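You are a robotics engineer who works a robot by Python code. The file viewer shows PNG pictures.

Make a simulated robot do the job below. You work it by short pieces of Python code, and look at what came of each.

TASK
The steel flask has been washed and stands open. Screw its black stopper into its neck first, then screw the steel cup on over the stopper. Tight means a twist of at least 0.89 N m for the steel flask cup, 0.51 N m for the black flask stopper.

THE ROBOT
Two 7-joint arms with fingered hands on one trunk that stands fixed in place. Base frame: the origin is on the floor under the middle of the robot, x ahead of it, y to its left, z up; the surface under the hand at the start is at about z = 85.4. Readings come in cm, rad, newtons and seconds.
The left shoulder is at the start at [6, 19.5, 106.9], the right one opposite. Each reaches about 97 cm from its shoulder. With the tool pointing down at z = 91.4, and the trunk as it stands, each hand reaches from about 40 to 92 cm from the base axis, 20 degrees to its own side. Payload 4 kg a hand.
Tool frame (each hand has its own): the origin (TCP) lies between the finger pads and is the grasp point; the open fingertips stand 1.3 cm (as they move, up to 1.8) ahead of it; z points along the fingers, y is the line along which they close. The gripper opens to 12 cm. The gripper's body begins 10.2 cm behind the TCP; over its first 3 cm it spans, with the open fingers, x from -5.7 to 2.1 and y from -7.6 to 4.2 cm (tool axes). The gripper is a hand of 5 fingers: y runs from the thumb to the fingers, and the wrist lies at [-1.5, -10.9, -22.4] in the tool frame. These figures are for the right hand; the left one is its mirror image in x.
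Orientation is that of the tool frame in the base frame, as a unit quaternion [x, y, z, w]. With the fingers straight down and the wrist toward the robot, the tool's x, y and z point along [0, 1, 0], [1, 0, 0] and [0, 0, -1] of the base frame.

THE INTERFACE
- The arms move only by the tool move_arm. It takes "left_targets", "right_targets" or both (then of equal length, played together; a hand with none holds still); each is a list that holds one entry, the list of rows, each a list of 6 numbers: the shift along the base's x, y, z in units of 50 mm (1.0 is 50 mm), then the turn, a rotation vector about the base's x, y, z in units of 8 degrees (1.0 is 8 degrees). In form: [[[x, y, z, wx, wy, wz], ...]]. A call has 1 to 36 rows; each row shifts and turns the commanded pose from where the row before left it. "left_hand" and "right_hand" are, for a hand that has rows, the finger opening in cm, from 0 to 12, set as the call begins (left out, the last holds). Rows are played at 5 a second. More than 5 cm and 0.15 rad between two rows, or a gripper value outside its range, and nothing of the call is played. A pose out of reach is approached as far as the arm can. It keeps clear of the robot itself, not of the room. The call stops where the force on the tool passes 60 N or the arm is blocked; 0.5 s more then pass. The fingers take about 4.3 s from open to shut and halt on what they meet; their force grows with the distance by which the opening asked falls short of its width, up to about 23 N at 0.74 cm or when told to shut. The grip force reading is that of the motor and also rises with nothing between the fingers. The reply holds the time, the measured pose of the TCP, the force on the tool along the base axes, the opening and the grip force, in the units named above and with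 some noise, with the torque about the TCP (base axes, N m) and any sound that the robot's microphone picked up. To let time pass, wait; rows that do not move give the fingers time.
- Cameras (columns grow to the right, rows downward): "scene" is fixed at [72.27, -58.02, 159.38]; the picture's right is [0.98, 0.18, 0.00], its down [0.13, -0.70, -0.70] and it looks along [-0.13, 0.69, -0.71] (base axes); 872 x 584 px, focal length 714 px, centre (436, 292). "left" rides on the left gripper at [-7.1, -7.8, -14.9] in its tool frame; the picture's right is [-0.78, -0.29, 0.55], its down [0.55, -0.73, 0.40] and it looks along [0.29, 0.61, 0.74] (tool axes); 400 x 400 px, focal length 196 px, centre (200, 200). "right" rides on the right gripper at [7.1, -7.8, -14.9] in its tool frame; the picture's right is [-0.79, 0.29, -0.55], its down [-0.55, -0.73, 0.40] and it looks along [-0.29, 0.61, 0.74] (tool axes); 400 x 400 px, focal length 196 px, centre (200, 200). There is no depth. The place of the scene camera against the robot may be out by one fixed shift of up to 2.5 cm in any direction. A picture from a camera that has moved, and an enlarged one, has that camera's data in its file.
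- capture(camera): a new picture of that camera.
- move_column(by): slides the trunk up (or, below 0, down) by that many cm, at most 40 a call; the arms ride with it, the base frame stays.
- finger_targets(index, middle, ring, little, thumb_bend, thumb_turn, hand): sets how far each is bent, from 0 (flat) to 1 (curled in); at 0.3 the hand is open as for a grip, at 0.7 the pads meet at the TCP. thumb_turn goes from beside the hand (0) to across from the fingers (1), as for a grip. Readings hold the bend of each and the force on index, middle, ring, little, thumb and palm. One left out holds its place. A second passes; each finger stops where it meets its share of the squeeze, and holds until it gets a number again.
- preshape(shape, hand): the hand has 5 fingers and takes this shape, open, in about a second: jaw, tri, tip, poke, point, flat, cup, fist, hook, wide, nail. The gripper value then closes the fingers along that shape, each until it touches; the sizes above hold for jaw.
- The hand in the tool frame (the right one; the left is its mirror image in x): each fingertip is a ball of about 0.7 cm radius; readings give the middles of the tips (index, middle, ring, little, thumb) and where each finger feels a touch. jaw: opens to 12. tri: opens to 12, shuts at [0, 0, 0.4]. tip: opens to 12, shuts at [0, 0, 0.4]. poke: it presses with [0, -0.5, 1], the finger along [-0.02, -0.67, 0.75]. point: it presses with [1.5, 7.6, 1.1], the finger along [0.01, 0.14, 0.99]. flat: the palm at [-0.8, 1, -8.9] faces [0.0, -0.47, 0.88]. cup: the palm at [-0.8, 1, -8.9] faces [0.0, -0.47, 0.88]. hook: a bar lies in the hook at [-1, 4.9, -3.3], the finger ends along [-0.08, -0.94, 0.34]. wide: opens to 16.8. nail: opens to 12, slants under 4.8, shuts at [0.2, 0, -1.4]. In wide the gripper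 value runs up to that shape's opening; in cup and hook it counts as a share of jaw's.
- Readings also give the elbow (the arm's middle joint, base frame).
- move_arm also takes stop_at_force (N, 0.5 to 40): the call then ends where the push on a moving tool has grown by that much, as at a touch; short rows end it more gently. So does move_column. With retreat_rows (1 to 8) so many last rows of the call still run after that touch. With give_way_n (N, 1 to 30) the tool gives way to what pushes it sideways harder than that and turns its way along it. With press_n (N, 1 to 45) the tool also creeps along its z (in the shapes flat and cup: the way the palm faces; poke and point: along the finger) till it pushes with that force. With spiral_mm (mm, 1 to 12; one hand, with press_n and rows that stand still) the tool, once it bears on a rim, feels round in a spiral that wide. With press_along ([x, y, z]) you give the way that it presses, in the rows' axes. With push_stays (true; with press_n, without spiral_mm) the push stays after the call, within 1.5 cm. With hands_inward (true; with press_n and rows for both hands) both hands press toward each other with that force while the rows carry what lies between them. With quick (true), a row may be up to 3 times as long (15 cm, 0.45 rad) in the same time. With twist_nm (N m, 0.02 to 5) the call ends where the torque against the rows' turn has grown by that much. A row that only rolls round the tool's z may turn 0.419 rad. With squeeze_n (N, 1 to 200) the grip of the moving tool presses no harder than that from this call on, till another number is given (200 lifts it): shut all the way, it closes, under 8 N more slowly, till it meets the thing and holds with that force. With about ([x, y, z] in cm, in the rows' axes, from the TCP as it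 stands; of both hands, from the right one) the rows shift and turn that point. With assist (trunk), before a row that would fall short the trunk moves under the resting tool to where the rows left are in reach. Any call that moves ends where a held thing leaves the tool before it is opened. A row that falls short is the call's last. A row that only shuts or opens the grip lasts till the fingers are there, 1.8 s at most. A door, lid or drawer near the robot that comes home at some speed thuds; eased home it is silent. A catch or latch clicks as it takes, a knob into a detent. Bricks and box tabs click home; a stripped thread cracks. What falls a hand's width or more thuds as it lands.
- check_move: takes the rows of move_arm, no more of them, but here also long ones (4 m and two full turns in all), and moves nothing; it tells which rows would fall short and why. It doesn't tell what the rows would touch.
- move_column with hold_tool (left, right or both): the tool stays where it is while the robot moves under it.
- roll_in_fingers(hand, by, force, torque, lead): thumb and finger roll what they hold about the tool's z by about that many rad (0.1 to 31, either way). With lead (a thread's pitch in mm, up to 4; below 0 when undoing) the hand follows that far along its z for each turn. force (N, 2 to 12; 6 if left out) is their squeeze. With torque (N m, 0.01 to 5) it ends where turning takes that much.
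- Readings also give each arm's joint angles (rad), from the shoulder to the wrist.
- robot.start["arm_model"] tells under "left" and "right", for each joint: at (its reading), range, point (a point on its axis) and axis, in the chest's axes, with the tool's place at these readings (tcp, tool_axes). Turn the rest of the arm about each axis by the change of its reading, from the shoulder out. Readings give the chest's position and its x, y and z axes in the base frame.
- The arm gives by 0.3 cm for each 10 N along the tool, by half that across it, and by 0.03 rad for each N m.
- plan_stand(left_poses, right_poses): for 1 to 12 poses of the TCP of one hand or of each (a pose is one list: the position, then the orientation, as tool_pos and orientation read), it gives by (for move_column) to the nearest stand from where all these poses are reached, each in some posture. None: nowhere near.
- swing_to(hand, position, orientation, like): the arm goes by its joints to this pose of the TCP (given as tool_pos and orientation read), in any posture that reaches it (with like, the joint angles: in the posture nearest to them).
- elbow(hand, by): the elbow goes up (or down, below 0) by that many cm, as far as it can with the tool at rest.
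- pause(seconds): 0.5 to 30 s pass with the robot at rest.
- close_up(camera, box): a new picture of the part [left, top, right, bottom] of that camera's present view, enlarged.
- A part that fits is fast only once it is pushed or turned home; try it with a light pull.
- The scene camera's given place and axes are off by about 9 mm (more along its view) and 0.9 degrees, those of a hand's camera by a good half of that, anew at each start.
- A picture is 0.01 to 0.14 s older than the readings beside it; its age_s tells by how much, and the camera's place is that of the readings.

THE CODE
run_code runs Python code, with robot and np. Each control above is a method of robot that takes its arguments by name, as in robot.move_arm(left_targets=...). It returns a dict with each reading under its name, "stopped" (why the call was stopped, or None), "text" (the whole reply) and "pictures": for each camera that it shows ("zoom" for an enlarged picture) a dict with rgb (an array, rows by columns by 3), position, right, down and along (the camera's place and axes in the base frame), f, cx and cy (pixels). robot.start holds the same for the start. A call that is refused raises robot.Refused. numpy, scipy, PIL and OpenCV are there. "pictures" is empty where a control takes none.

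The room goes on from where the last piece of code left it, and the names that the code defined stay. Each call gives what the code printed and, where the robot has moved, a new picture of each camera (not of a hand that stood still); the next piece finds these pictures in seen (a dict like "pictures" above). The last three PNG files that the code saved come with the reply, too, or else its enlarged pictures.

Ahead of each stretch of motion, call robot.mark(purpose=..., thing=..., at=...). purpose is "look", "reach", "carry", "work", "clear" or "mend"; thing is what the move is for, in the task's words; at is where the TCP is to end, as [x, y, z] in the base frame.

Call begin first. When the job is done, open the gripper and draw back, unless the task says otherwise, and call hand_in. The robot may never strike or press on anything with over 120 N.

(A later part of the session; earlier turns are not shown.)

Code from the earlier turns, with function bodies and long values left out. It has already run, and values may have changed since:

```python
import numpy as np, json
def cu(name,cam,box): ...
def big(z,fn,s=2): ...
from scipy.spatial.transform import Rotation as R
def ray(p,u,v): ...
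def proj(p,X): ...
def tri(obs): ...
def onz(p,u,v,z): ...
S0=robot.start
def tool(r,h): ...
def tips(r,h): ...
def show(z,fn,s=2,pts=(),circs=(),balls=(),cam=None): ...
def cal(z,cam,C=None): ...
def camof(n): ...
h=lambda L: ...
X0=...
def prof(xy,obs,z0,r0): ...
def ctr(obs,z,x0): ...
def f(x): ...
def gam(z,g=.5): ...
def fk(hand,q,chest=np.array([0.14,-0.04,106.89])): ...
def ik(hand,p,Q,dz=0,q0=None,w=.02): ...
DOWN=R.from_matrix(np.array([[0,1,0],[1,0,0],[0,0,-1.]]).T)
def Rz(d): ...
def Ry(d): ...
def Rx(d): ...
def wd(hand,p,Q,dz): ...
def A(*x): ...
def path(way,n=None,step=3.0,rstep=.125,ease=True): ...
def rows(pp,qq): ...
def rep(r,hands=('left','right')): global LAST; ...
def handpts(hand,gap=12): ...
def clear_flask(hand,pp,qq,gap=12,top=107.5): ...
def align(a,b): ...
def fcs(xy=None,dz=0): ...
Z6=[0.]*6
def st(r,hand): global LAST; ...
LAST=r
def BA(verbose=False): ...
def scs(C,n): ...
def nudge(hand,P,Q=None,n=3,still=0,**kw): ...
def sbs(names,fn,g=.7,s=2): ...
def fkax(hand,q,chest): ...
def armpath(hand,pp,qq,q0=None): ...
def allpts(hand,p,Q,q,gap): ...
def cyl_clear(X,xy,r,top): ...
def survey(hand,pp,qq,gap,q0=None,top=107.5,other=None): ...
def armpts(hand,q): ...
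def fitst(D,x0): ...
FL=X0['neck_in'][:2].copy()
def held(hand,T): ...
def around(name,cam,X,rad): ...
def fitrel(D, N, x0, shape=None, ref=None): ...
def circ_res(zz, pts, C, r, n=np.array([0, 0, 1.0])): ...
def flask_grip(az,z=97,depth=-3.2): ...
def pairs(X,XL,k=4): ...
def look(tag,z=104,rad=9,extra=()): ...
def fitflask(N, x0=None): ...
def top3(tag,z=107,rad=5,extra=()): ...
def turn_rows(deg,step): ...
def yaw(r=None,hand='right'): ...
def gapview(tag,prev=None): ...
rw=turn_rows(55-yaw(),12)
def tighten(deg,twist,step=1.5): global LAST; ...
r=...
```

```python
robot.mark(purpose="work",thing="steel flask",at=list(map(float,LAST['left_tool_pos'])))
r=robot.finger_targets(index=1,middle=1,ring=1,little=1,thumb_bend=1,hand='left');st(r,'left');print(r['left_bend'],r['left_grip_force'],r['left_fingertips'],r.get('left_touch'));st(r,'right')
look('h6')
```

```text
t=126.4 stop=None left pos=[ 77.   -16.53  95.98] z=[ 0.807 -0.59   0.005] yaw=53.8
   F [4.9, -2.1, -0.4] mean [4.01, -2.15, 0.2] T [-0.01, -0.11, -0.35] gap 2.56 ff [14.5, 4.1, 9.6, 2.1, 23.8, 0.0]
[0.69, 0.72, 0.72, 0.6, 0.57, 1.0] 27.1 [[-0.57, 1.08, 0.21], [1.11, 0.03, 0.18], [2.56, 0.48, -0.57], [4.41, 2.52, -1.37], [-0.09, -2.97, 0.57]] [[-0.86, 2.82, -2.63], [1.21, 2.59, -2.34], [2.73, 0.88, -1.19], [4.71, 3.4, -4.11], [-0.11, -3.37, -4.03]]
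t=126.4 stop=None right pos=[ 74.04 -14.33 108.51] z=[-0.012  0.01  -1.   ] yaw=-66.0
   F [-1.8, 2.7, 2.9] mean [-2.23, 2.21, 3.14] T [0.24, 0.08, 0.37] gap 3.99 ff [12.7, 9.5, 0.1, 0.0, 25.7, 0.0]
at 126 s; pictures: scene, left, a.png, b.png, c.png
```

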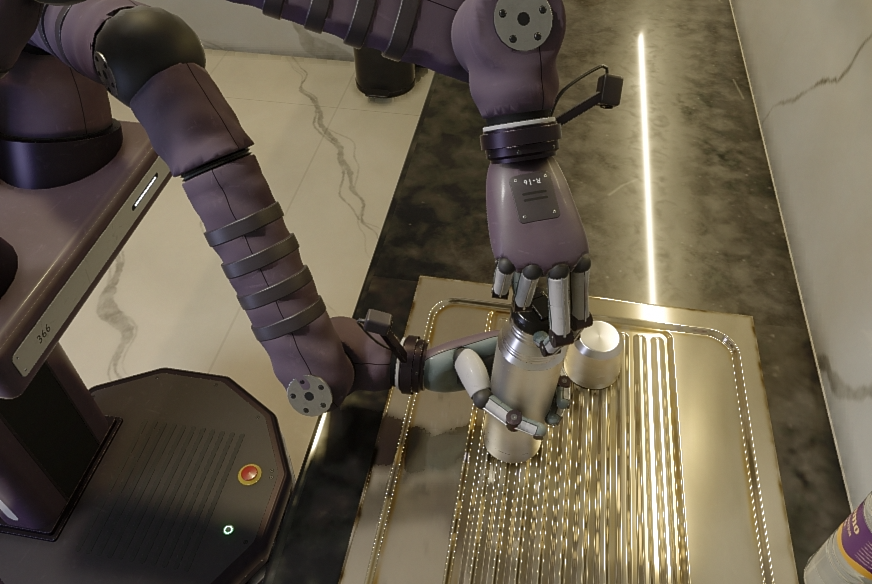

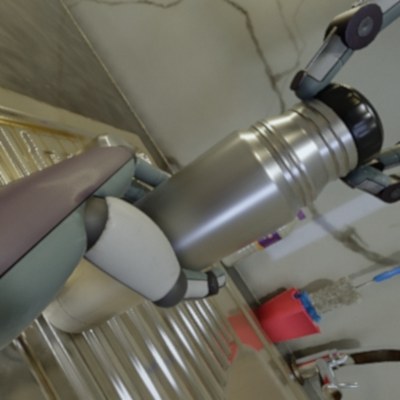

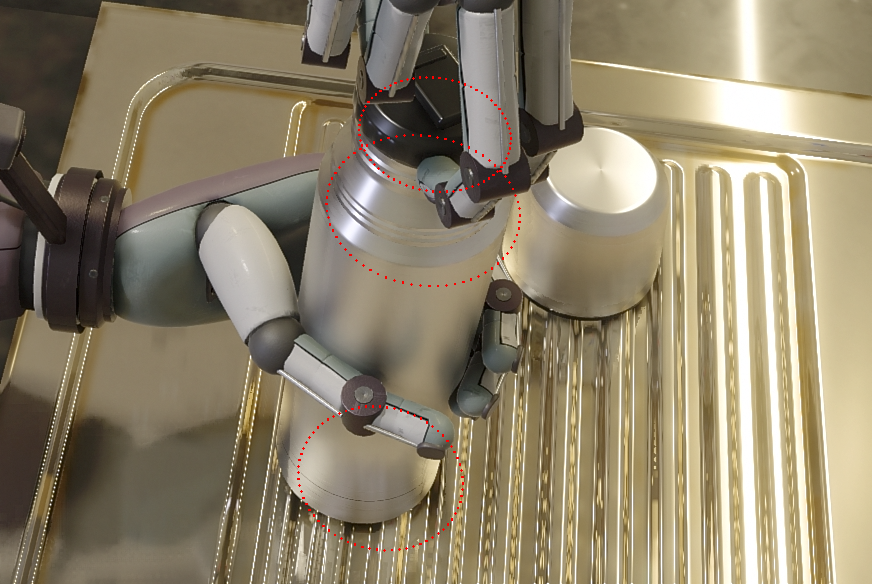

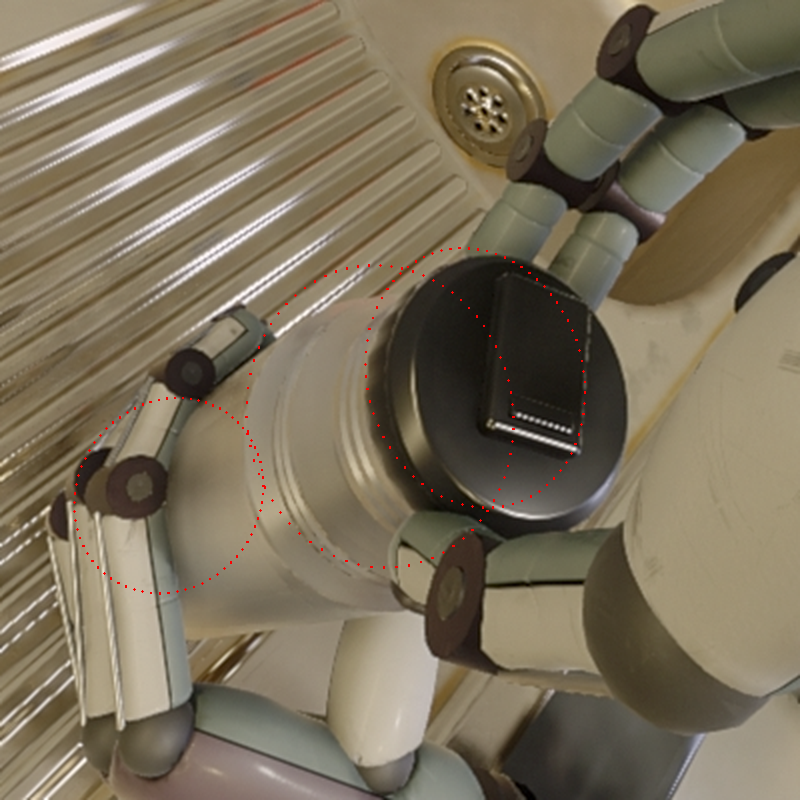

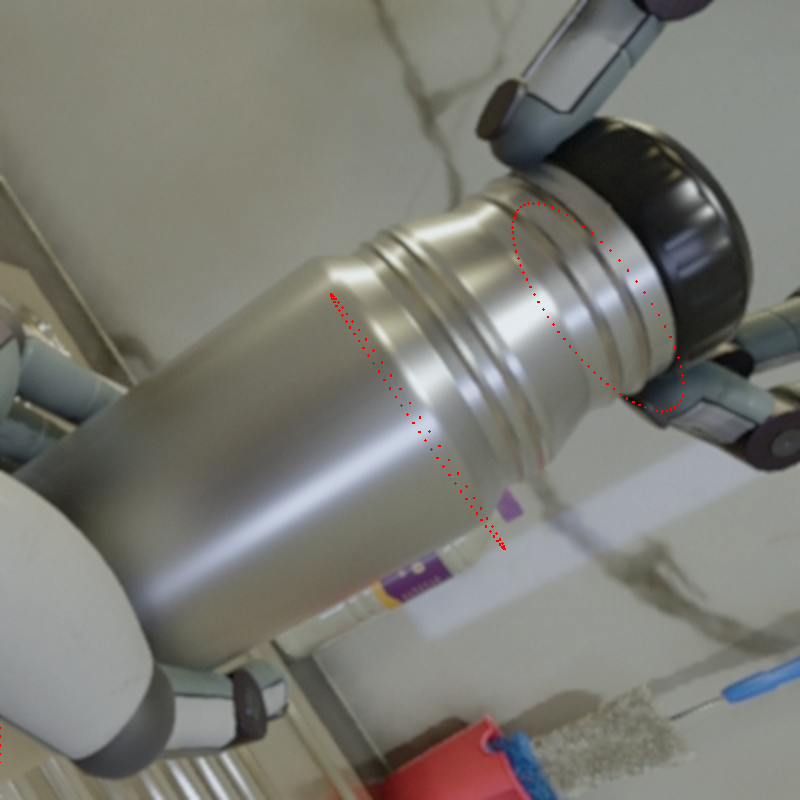

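```python
robot.mark(purpose="work",thing="black flask stopper",at=[74.1,-14.4,108.5])
def both(deg,dl=(0,0,0),dr=(0,0,0),twist=None,step=1.5,**kw):
    n=max(2,int(np.ceil(abs(deg)/step)))
    if twist:kw['twist_nm']=twist
    if np.any(dl):kw['left_targets']=[[[float(x)/5/n for x in dl]+[0,0,0]]*n]
    r=robot.move_arm(right_targets=[[[float(x)/5/n for x in dr]+[0,0,-deg/n/8]]*n],**kw)
    print(f"t={r['t']} yaw={yaw(r):.1f} Lyaw={yaw(r,'left'):.1f} TR={r['right_ft_torque']} TL={r['left_ft_torque']} FR={r['right_wrist_force']} FL={r['left_wrist_force']}\n   ffR={r['right_finger forces']} ffL={r['left_finger forces']} stop={r['stopped']}",[l for l in r['text'].split('\n') if 'heard' in l or 'reach' in l])
    print('   posR',r['right_tool_pos'],'posL',r['left_tool_pos'],'bendL',r['left_bend'],'\n   touchL',r.get('left_touch'),'\n   touchR',r.get('right_touch'))
    global LAST;LAST=r;return r
r=both(8,dl=(.5,-.35,0),twist=.35)
look('h7')
```

```text
t=128.1 yaw=-73.6 Lyaw=53.5 TR=[0.17, 0.04, 0.54] TL=[-0.02, -0.14, -0.47] FR=[-0.1, 1.7, 1.8] FL=[-1.6, -0.6, 0.0]
   ffR=[13.3, 10.4, 0.0, 0.0, 24.9, 0.1] ffL=[14.1, 3.0, 8.1, 2.2, 23.8, 0.0] stop=None []
   posR [74.23, -14.36, 108.5] posL [77.35, -16.75, 95.94] bendL [0.7, 0.73, 0.72, 0.6, 0.57, 1.0] 
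   touchL [[-0.94, 2.76, -2.57], [1.18, 2.59, -2.59], [2.71, 0.74, -1.27], [4.58, 3.23, -4.14], [-0.16, -3.4, -3.97]] 
   touchR [[0.71, 2.27, 0.59], [-0.84, 2.28, 0.5], None, None, [0.08, -2.72, 0.41]]
at 128 s; pictures: scene, right, left, a.png, b.png, c.png
```

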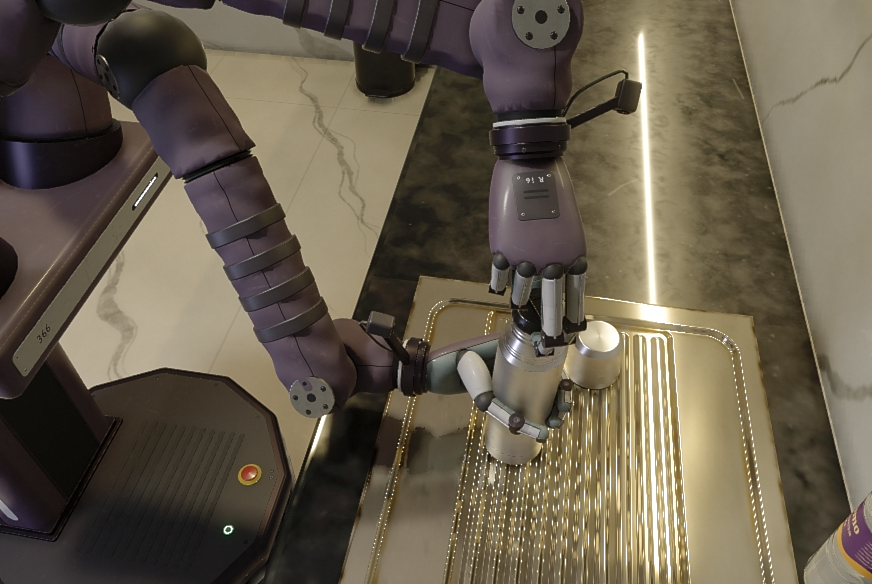

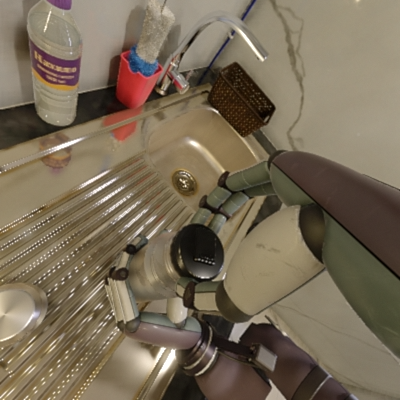

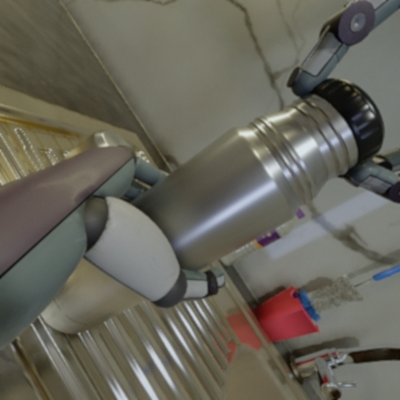

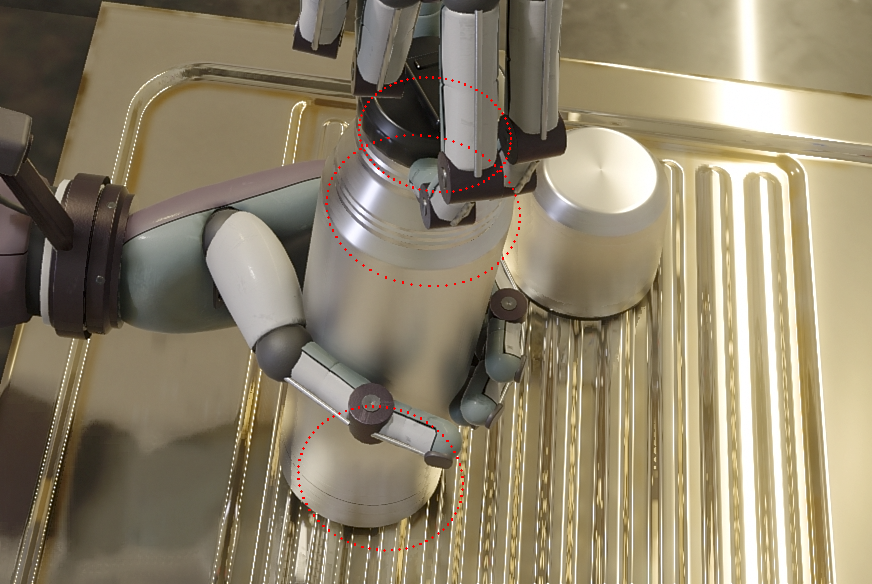

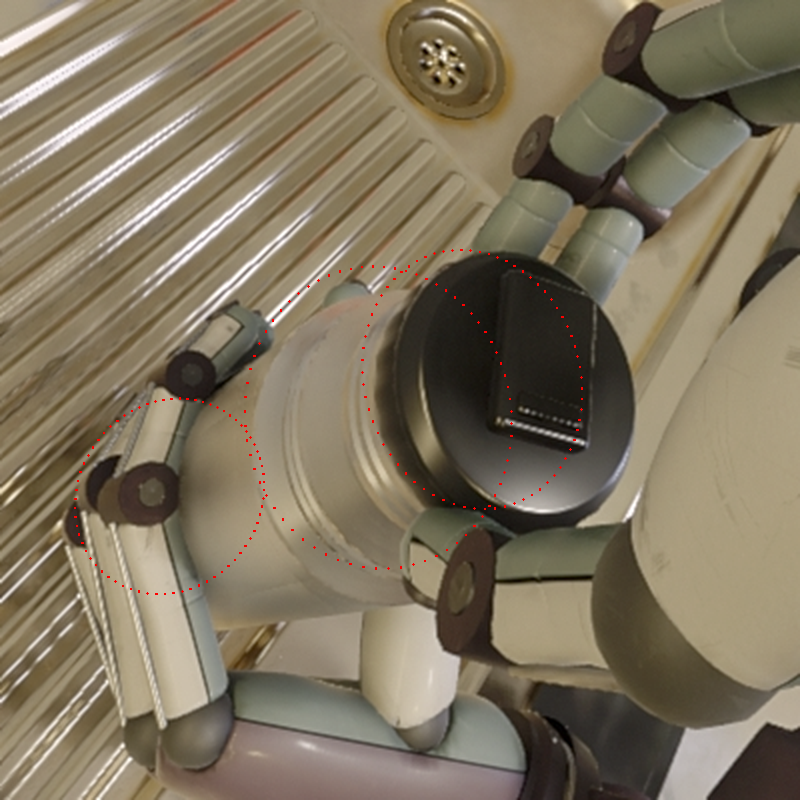

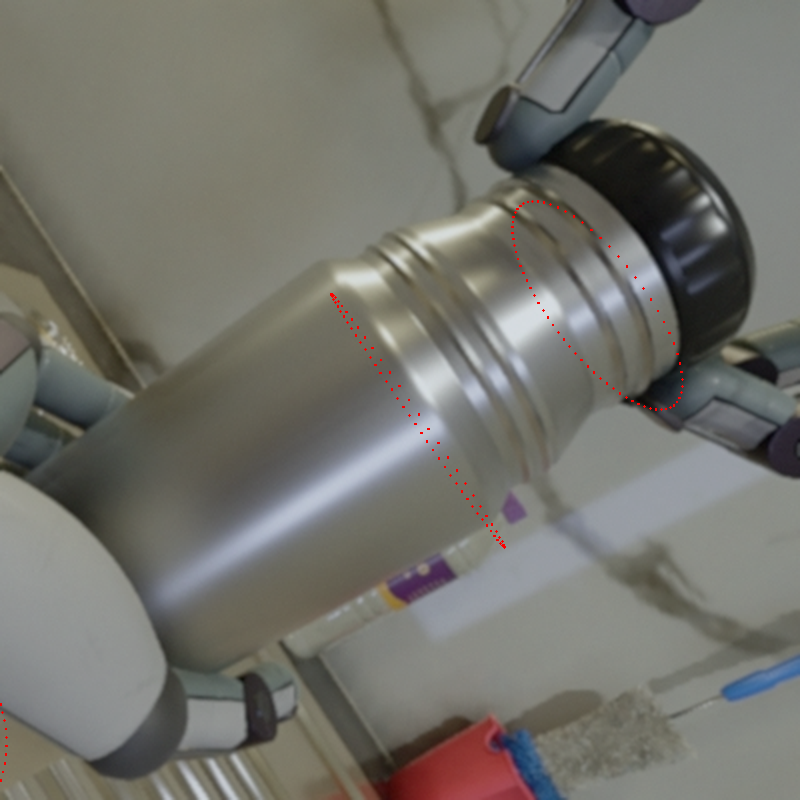

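```python
r=both(5,twist=.25,step=1.25)
def meanT(k=6):
    L=[robot.capture(camera='scene') for _ in range(k)]
    if 'right_ft_torque' not in L[0]:print(L[0].keys());return
    for key in('right_ft_torque','left_ft_torque','right_wrist_force','left_wrist_force'):print(key,np.mean([x[key] for x in L],0),np.std([x[key] for x in L],0))
meanT()
```

```text
t=129.3 yaw=-78.3 Lyaw=53.5 TR=[0.14, 0.05, 0.59] TL=[0.03, -0.21, -0.51] FR=[-0.3, 1.6, 3.2] FL=[-0.6, -0.8, -0.5]
   ffR=[13.4, 11.2, 0.0, 0.1, 26.1, 0.1] ffL=[13.9, 3.2, 8.4, 2.6, 24.4, 0.0] stop=None []
   posR [74.2, -14.38, 108.49] posL [77.36, -16.78, 95.94] bendL [0.7, 0.73, 0.73, 0.6, 0.57, 1.0] 
   touchL [[-0.95, 3.3, -5.01], [1.22, 2.72, -2.63], [2.86, 2.73, -2.77], [4.57, 3.21, -4.11], [-0.13, -3.41, -3.87]] 
   touchR [[0.66, 2.24, 0.54], [-0.78, 2.22, 0.51], None, None, [-0.06, -2.73, 0.47]]
dict_keys(['stopped', 'text', 'taken', 'pictures'])
at 129 s; pictures: scene, right
```

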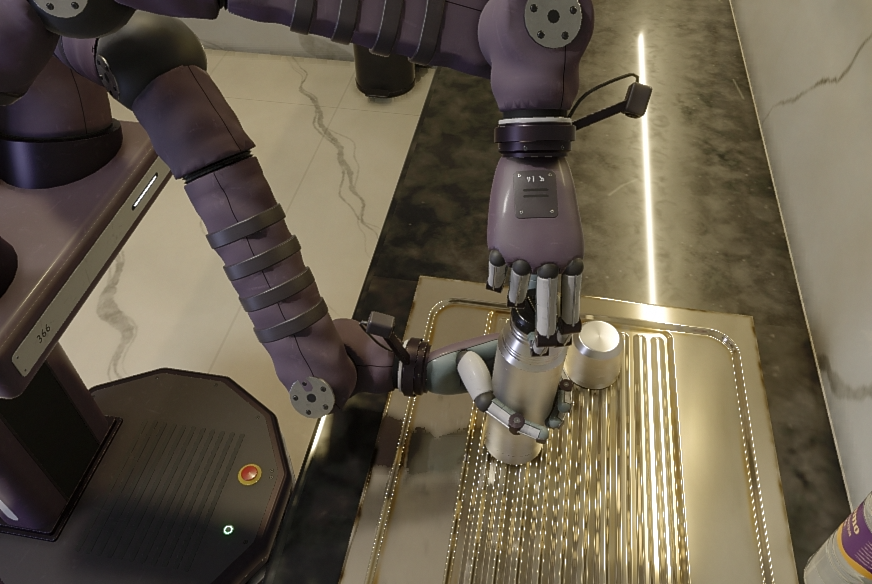

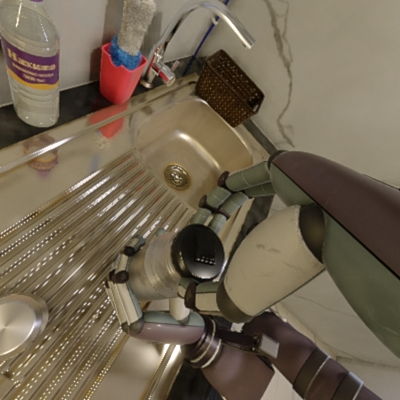

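```python
def counter(deg,ax,step=1.5,**kw):
    p,q=tool(LAST,'left');n=int(np.ceil(abs(deg)/step));c=A(ax[0],ax[1],p[2]);a=np.linspace(0,deg,n+1)
    pp=np.array([c+Rz(x).apply(p-c) for x in a]);qq=R.concatenate([Rz(x)*q for x in a])
    r=robot.move_arm(left_targets=rows(pp,qq),**kw);st(r,'left');print(r.get('left_touch'));st(r,'right');return r
cu('r_t6','right',[130,180,270,320])
r=counter(8,(73.95,-14.27),twist_nm=.3)
cu('r_t7','right',[130,180,270,320]);sbs(['r_t6','r_t7'],'c.png')
```

```text
t=130.9 stop=None left pos=[ 77.74 -16.41  96.  ] z=[ 0.875 -0.484  0.006] yaw=61.1
   F [-0.9, -3.0, -0.6] mean None T [-0.01, -0.2, -0.61] gap 2.39 ff [14.3, 3.1, 7.9, 2.7, 25.6, 0.1]
   > left joints allow a turn about the tool's z of: [4.887, 0.0]
[[-1.01, 3.25, -5.08], [1.2, 3.32, -5.17], [2.92, 2.59, -2.69], [4.6, 3.22, -3.99], [-0.02, -3.42, -4.24]]
t=130.9 stop=None right pos=[ 74.21 -14.36 108.49] z=[-0.007  0.005 -1.   ] yaw=-78.2
   F [0.5, 1.9, 2.4] mean None T [0.1, 0.07, 0.7] gap 3.97 ff [13.4, 11.3, 0.0, 0.0, 26.7, 0.0]
   > left joints allow a turn about the tool's z of: [4.887, 0.0]
at 131 s; pictures: scene, left, c.png
```

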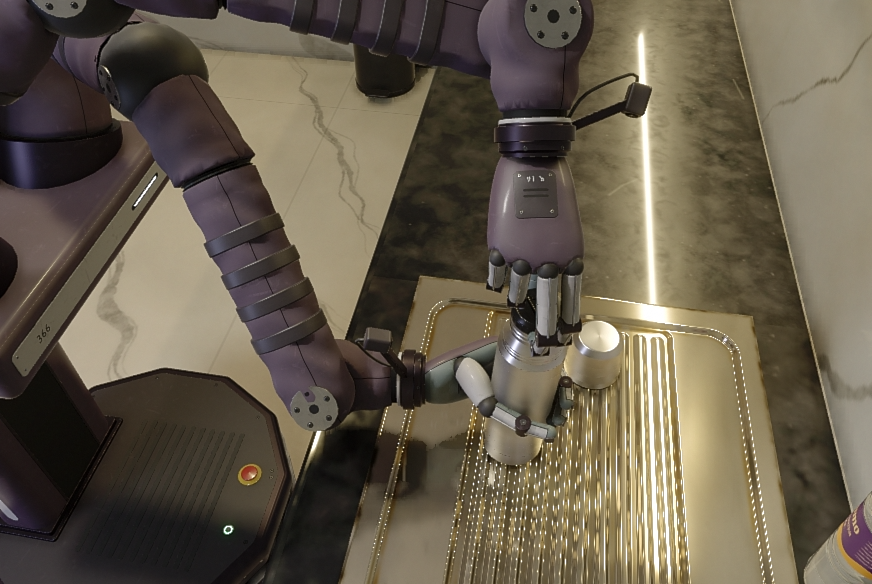

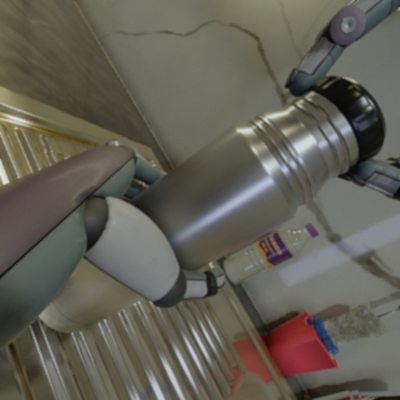

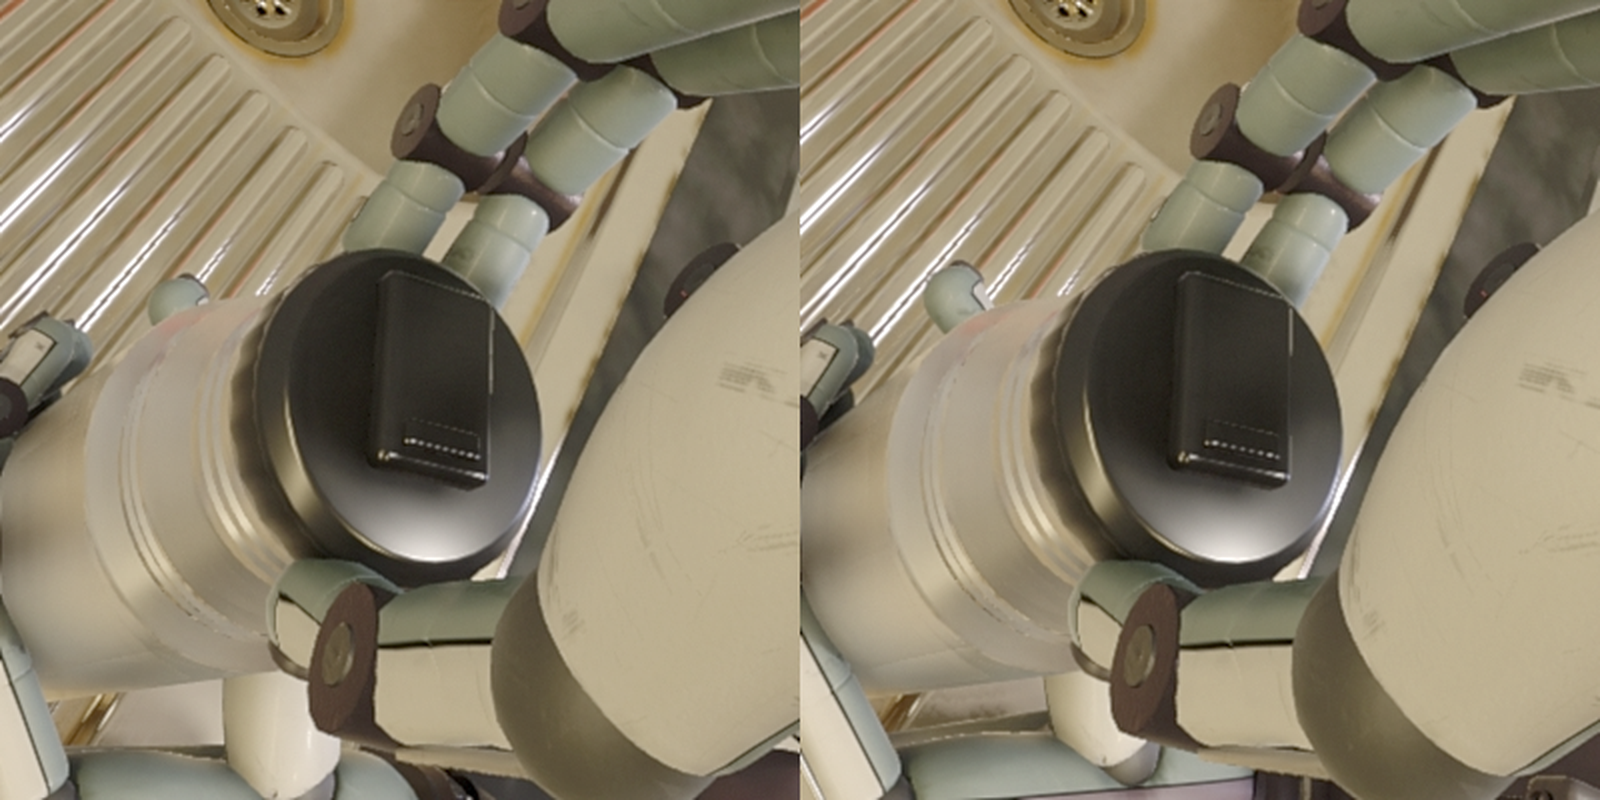

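```python
print(LAST['left_joint angles'],LAST['left_elbow'],LAST['right_joint angles'],LAST['right_elbow'])
FL0=FL.copy();FL=A(74.1,-14.3);CUP=X0['cuptop'][:2].copy()
XL=allpts('left',*tool(LAST,'left'),LAST['left_joint angles'],3)
def cup_path(yw,z=93.5):
    p,q=tool(LAST,'right');Q=Rz(yw)*DOWN;P=A(CUP[0],CUP[1],z)-Q.apply([0,-.2,0])
    return path([(p,q),(p+A(0,0,3.5),Rz(-65)*DOWN),(A(78,-8,112),Rz(-25)*DOWN),(P+A(0,0,11),Rz(yw-3)*DOWN),(P,Q)],n=22)
for yw in(-10,0,8):
    pp,qq=cup_path(yw,89)
    qs=survey('right',pp,qq,9,top=109.5,other=XL)
    X=allpts('right',pp[-1],qq[-1],qs[-1],9);pairs(X,XL)
    print(yw,robot.check_move(right_targets=rows(pp,qq))['text'])
```

```text
[-0.679, 1.527, -0.162, 1.089, 0.899, -1.159, 0.935] [33.81, -1.67, 121.66] [-0.595, 1.091, -0.546, 0.969, -0.506, 1.346, 1.784] [34.2, -8.44, 134.42]
right flask [0.7 0.7 0.8 1.5 1.5 1.3 1.2 1.1 1.2 1.6 2.6 3.5 4.7 6.3 6.5 5.5 4.9 4.7 4.4 4.3 4.3 4.3 4.3]
right cup [17.3 17.9 19.4 20.8 21.  20.9 20.8 20.5 20.  19.4 19.  18.4 16.7 14.4 11.8  9.1  6.8  4.6  2.5  0.7  0.6  0.2  0.1]
right top [20.8 21.5 22.9 24.2 24.3 24.3 24.3 24.3 24.3 24.3 24.3 23.9 22.4 20.1 17.5 14.8 12.3 10.   7.7  5.2  3.2  1.9  1.3]
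right other [ 0.   0.7  2.   3.7  4.9  5.7  6.1  6.3  6.3  6.2  6.2  5.4  3.9  2.1  0.3 -1.2 -2.  -2.6 -3.4 -4.2 -4.8 -5.2 -5.4]
q end [-0.44  1.34 -0.34  1.   -0.72  0.47  1.08]
    -5.4 39 [ 38.5  -8.2 125.6   7. ] 39 [ 34.1  -1.8 121.8   7. ]
    -2.4 39 [ 38.5  -8.2 125.6   7. ] 38 [ 41.9  -8.8 116.    5.5]
    -0.6 38 [ 49.3  -4.4 122.    5.5] 38 [ 41.9  -8.8 116.    5.5]
    1.1 38 [ 49.3  -4.4 122.    5.5] 37 [ 43.5  -9.7 113.    5.3]
    hand-hand 2.5 Rarm-Lhand 6.3 Rhand-Larm 15.0 arm-arm -5.4
-10 every row is in reach
right fingertips at the last pose, as now bent (base frame): [[85.0, -1.9, 88.4], [84.9, -3.7, 88.4], [81.2, -4.5, 96.7], [80.8, -5.9, 97.3], [79.1, -1.8, 88.5]]
right flask [0.7 0.7 0.8 1.5 1.5 1.3 1.2 1.1 1.2 1.6 2.6 3.6 5.1 6.9 6.4 5.3 4.7 4.1 3.7 3.7 3.6 3.3 3.1]
right cup [17.3 17.9 19.4 20.8 21.  20.9 20.8 20.5 20.  19.4 19.  18.3 16.7 14.4 11.8  9.1  6.8  4.6  2.5  0.7  0.6  0.2  0.1]
right top [20.8 21.5 22.9 24.2 24.3 24.3 24.3 24.3 24.3 24.3 24.3 23.9 22.4 20.1 17.5 14.8 12.3 10.   7.7  5.2  3.2  1.9  1.3]
right other [ 0.   0.7  2.   3.7  4.9  5.7  6.1  6.3  6.3  6.2  6.2  5.6  4.4  3.   1.5  0.3 -0.1 -0.7 -1.4 -2.2 -2.8 -3.2 -3.4]
q end [-0.38  1.3  -0.25  1.03 -0.72  0.39  0.87]
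    -3.4 39 [ 38.9 -10.2 126.3   7. ] 39 [ 34.1  -1.8 121.8   7. ]
    -1.8 39 [ 38.9 -10.2 126.3   7. ] 38 [ 41.9  -8.8 116.    5.5]
    -0.6 38 [ 49.7  -6.4 122.6   5.5] 38 [ 41.9  -8.8 116.    5.5]
    1.1 38 [ 49.7  -6.4 122.6   5.5] 37 [ 43.5  -9.7 113.    5.3]
    hand-hand 2.3 Rarm-Lhand 5.6 Rhand-Larm 14.5 arm-arm -3.4
0 every row is in reach
right fingertips at the last pose, as now bent (base frame): [[84.9, -1.4, 88.4], [85.1, -3.2, 88.4], [81.6, -4.6, 96.7], [81.5, -6.0, 97.3], [79.1, -2.3, 88.5]]
right flask [0.7 0.7 0.8 1.5 1.5 1.3 1.2 1.1 1.2 1.6 2.6 3.7 5.4 6.5 6.3 5.2 4.6 3.7 3.3 2.9 2.6 1.9 1.6]
right cup [17.3 17.9 19.4 20.8 21.  20.9 20.8 20.5 20.  19.4 19.  18.3 16.7 14.4 11.8  9.1  6.8  4.6  2.5  0.7  0.6  0.2  0.1]
right top [20.8 21.5 22.9 24.2 24.3 24.3 24.3 24.3 24.3 24.3 24.3 23.9 22.4 20.1 17.5 14.8 12.3 10.   7.7  5.2  3.2  1.9  1.3]
right other [ 0.   0.7  2.   3.7  4.9  5.7  6.1  6.3  6.3  6.2  6.2  5.8  4.9  3.6  2.4  1.5  1.4  0.8  0.2 -0.5 -1.  -1.3 -1.5]
q end [-0.32  1.27 -0.15  1.03 -0.71  0.37  0.67]
    -1.5 39 [ 39.4 -12.2 126.4   7. ] 39 [ 34.1  -1.8 121.8   7. ]
    -1.3 39 [ 39.4 -12.2 126.4   7. ] 38 [ 41.9  -8.8 116.    5.5]
    -0.3 38 [ 50.2  -8.4 122.8   5.5] 38 [ 41.9  -8.8 116.    5.5]
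    1.2 38 [ 50.2  -8.4 122.8   5.5] 37 [ 43.5  -9.7 113.    5.3]
    hand-hand 2.4 Rarm-Lhand 5.1 Rhand-Larm 14.2 arm-arm -1.5
8 every row is in reach
right fingertips at the last pose, as now bent (base frame): [[84.8, -1.0, 88.4], [85.2, -2.7, 88.4], [82.0, -4.7, 96.7], [82.0, -6.1, 97.3], [79.2, -2.8, 88.5]]
at 131 s; pictures: scene
```

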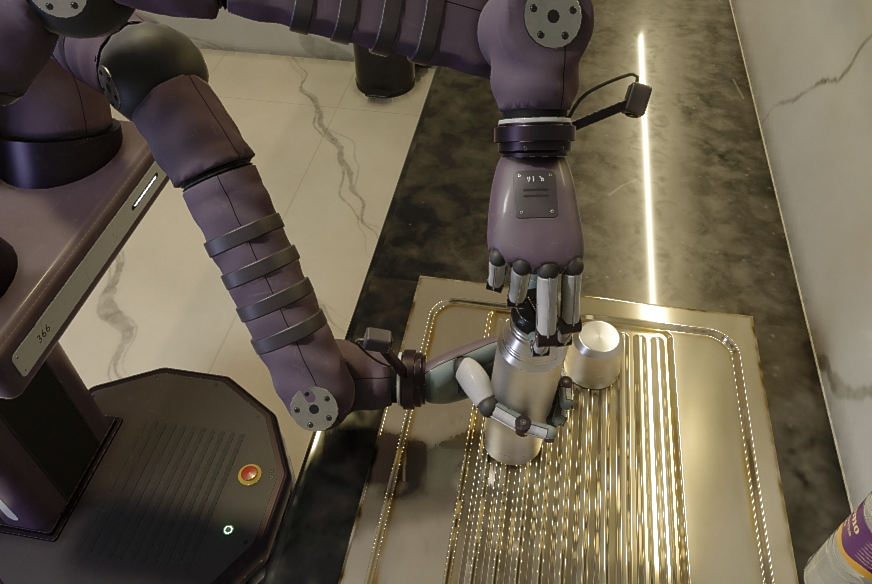

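```python
pp,qq=cup_path(4,95)
robot.mark(purpose="reach",thing="steel flask cup",at=[float(CUP[0]),float(CUP[1]),89.4])
r=robot.move_arm(right_targets=[[Z6]*3+rows(pp,qq)[0]],right_hand=8.6);st(r,'right');print(pp[-1],r['right_elbow'],r['left_elbow'],r['right_fingertips']);st(r,'left')
CS={'top':[0,2.42],'sh':[.86,2.96],'mouth':[6.2,3.42]}
def ccs(C,n=A(0,0,1)): return [(np.array(C)-np.array(n)*d,r,n) for d,r in CS.values()]
CT=A(CUP[0],CUP[1],91.67)
show(around('r_c1','right',CT-A(0,0,1),8),'b.png',2,circs=ccs(CT),cam='right',balls=[(t,.6) for t in tips(LAST,'right')[[0,1,4]]])
show(cu('s_c1','scene',[460,255,640,485]),'a.png',1,circs=ccs(CT)+[fcs()[i] for i in(1,5,7)],cam='scene')
show(around('l_c1','left',A(FL[0],FL[1],100),14),'c.png',2,circs=[fcs()[i] for i in(1,5,7)],cam='left')
```

```text
t=137.3 stop=None right pos=[82.35 -2.25 95.03] z=[ 0.003  0.006 -1.   ] yaw=2.8
   F [0.2, 0.2, 0.3] mean None T [0.0, 0.0, 0.0] gap 8.65 ff [0.0, 0.1, 0.0, 0.0, 0.0, 0.0]
   > right joints allow a turn about the tool's z of: [0.0, -0.873]
[82.334 -1.958 95.   ] [37.74, -11.66, 129.97] [33.81, -1.67, 121.66] [[0.94, 4.98, 0.43], [-0.91, 4.98, 0.56], [-2.39, -1.0, -6.55], [-3.71, -1.07, -7.37], [0.03, -5.08, 0.39]]
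t=137.3 stop=None left pos=[ 77.53 -16.2   95.88] z=[ 0.886 -0.464  0.004] yaw=62.3
   F [0.9, 0.7, 0.0] mean None T [-0.02, -0.07, 0.0] gap 2.35 ff [15.8, 2.9, 7.2, 2.1, 25.8, 0.1]
   > right joints allow a turn about the tool's z of: [0.0, -0.873]
at 137 s; pictures: scene, right, b.png, a.png, c.png
```

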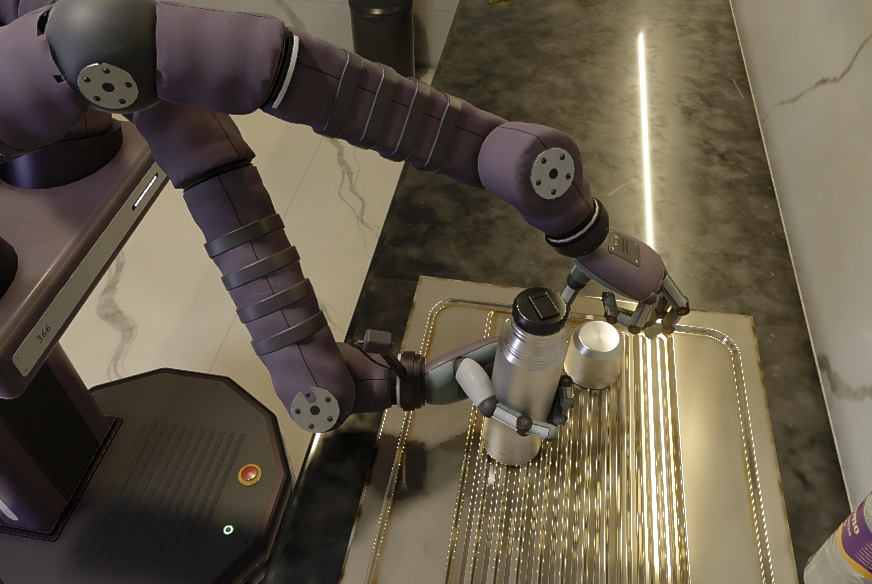

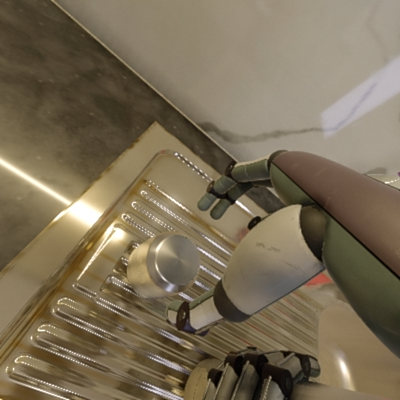

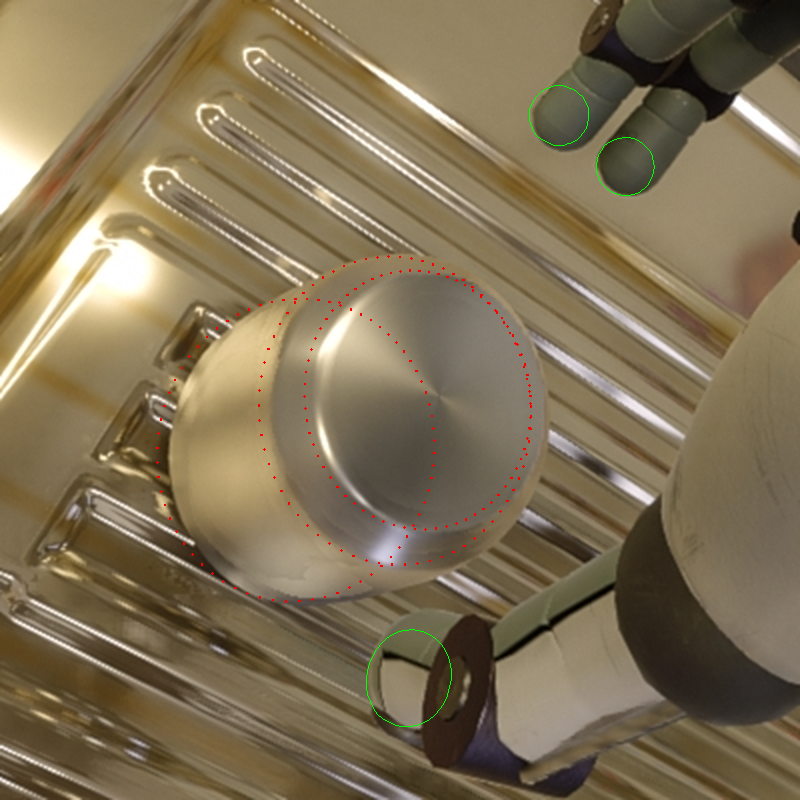

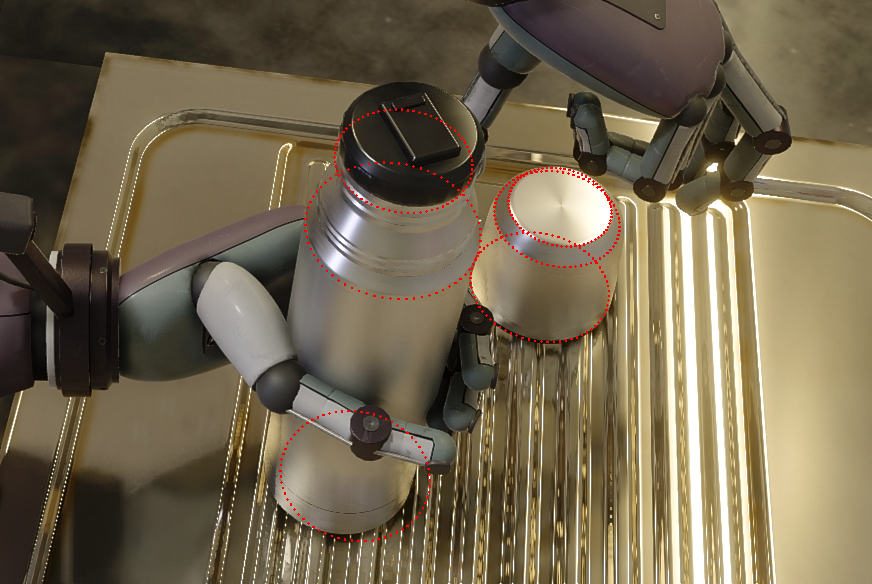

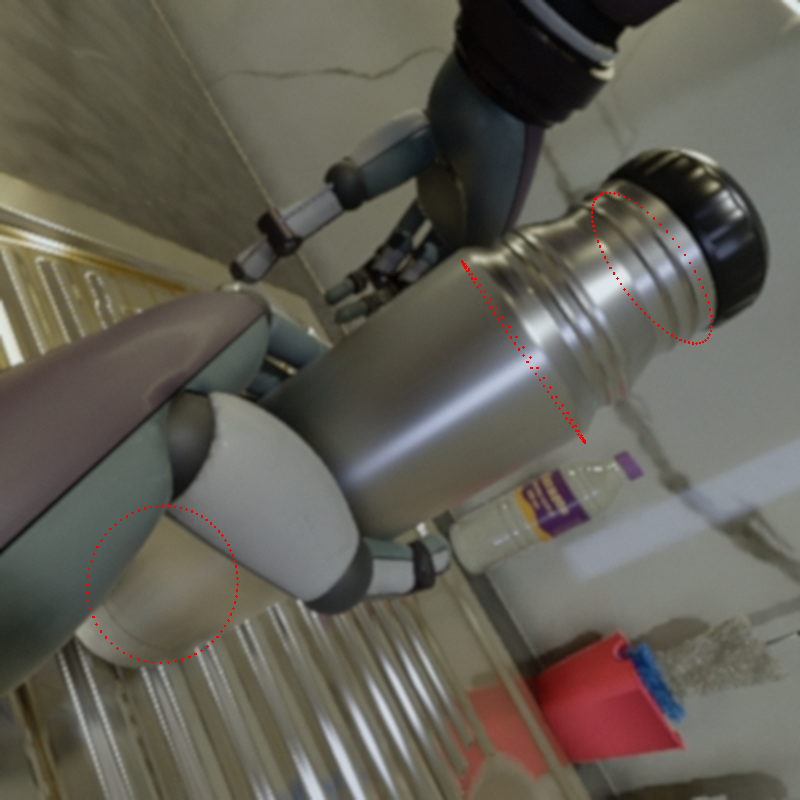

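```python
print(LAST['right_joint angles'])
P,Ax,_=fkax('right',LAST['right_joint angles'],np.array(LAST['chest position']));print(P[3],Ax[3],P[4],P[5],Ax[5])
P,Ax,_=fkax('left',LAST['left_joint angles'],np.array(LAST['chest position']));print(P[3],Ax[3],P[4],P[5],Ax[5])
for yw in(0,4,8,12):
    Q=Rz(yw)*DOWN;Pc=A(CUP[0],CUP[1],89.5)-Q.apply([0,-.1,0])
    pp,qq=path([tool(LAST,'right'),(Pc,Q)],n=8)
    print(yw,robot.check_move(right_targets=rows(pp,qq))['text'].split('\n')[0])
pic=robot.capture(camera='left')['pictures']['left'];big(pic,'b.png',2)
big(cu('s_el','scene',[0,0,400,268]),'a.png',1)
```

```text
[-0.391, 1.173, -0.202, 1.061, -0.656, 0.452, 0.726]
[ 37.906 -11.592 130.198] [-0.302  0.942  0.146] [ 48.852  -7.675 127.543] [ 71.517  -4.346 117.736] [-0.565  0.722 -0.399]
[ 34.197  -1.783 121.703] [ 0.614  0.78  -0.12 ] [ 42.028  -8.812 116.069] [ 52.861 -15.575  94.69 ] [-0.123  0.781 -0.613]
0 every row is in reach
4 every row is in reach
8 every row is in reach
12 every row is in reach
at 137 s; pictures: scene, b.png, a.png
```

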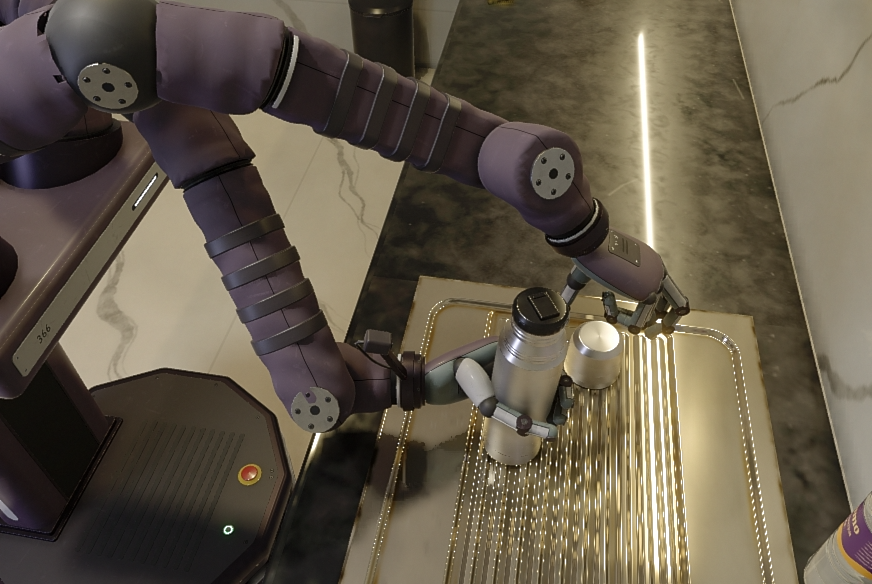

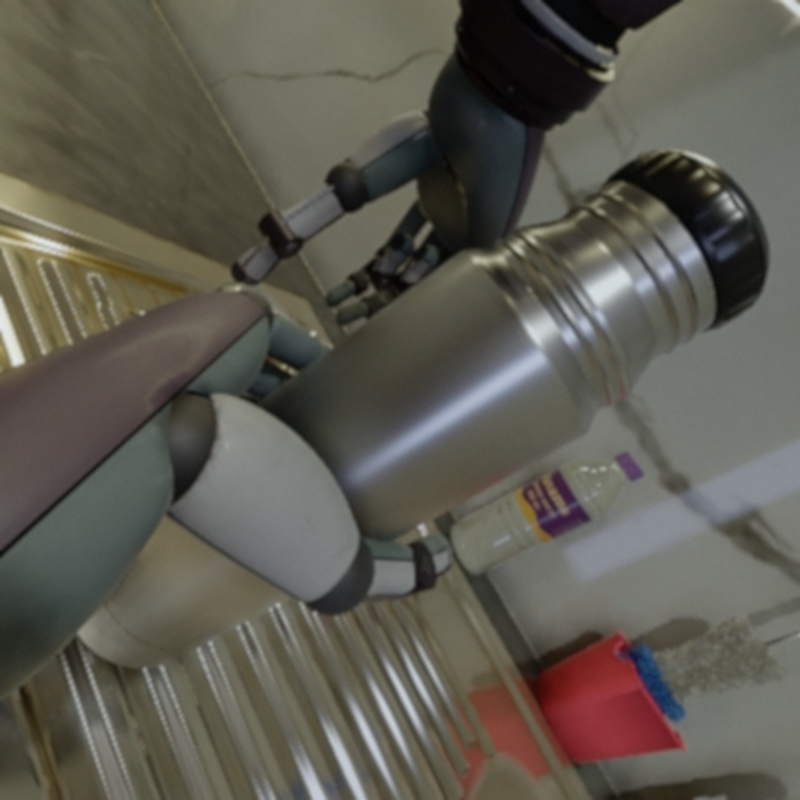

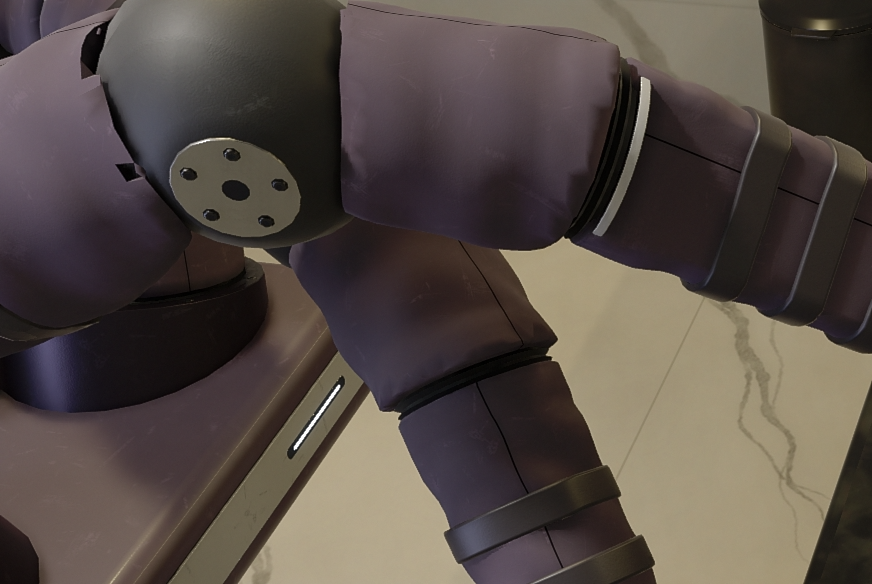

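```python
Qc=Rz(8)*DOWN;Pc=A(CUP[0],CUP[1],89.5)-Qc.apply([0,-.1,0])
cmd=(A(82.334,-1.958,95.),Rz(4)*DOWN)
pic=robot.capture(camera='right')['pictures']['right']
p0,q0=tool(S0,'right');c0=S0['pictures']['right'];M0=np.stack([c0['right'],c0['down'],c0['along']],1)
def pose_from_cam(pic):
    M=np.stack([pic['right'],pic['down'],pic['along']],1);q=R.from_matrix(M@M0.T)*q0
    return np.array(pic['position'])-q.apply(q0.inv().apply(c0['position']-p0)),q
p,q=pose_from_cam(pic);print('now',p,(q*DOWN.inv()).as_rotvec(degrees=True))
pp,qq=path([(p,q),(Pc,Qc)],n=8)
r=robot.move_arm(right_targets=rows(pp,qq),stop_at_force=5);st(r,'right');print(Pc,r['right_elbow'],r['left_elbow']);st(r,'left')
p,q=tool(LAST,'right');print('cup top in tool',q.inv().apply(CT-p))
show(around('r_c2','right',CT-A(0,0,1),7),'b.png',2,circs=ccs(CT),cam='right',balls=[(t,.6) for t in tips(LAST,'right')[[0,1,4]]])
show(cu('s_c2','scene',[530,290,690,410]),'a.png',1,circs=ccs(CT),cam='scene',balls=[(t,.6) for t in tips(LAST,'right')[[0,1,4]]])
```

```text
now [82.645 -2.389 94.766] [ 0.07  -0.023  2.807]
t=140.1 stop=None right pos=[81.85 -1.69 89.56] z=[ 0.003  0.003 -1.   ] yaw=8.0
   F [-0.1, 0.2, 0.1] mean None T [0.02, -0.03, 0.0] gap 8.65 ff [0.0, 0.0, 0.0, 0.0, 0.1, 0.0]
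   > right joints allow a turn about the tool's z of: [0.0, -0.698]
[82.233 -1.958 89.5  ] [38.81, -12.76, 127.71] [34.06, -1.7, 121.77]
t=140.1 stop=None left pos=[ 77.53 -16.2   95.88] z=[ 0.886 -0.464  0.004] yaw=62.3
   F [0.9, 0.4, -0.2] mean None T [-0.05, -0.11, 0.01] gap 2.35 ff [16.1, 3.0, 7.2, 1.9, 25.9, 0.0]
   > right joints allow a turn about the tool's z of: [0.0, -0.698]
cup top in tool [-0.313  0.249 -2.11 ]
at 140 s; pictures: scene, right, b.png, a.png
```

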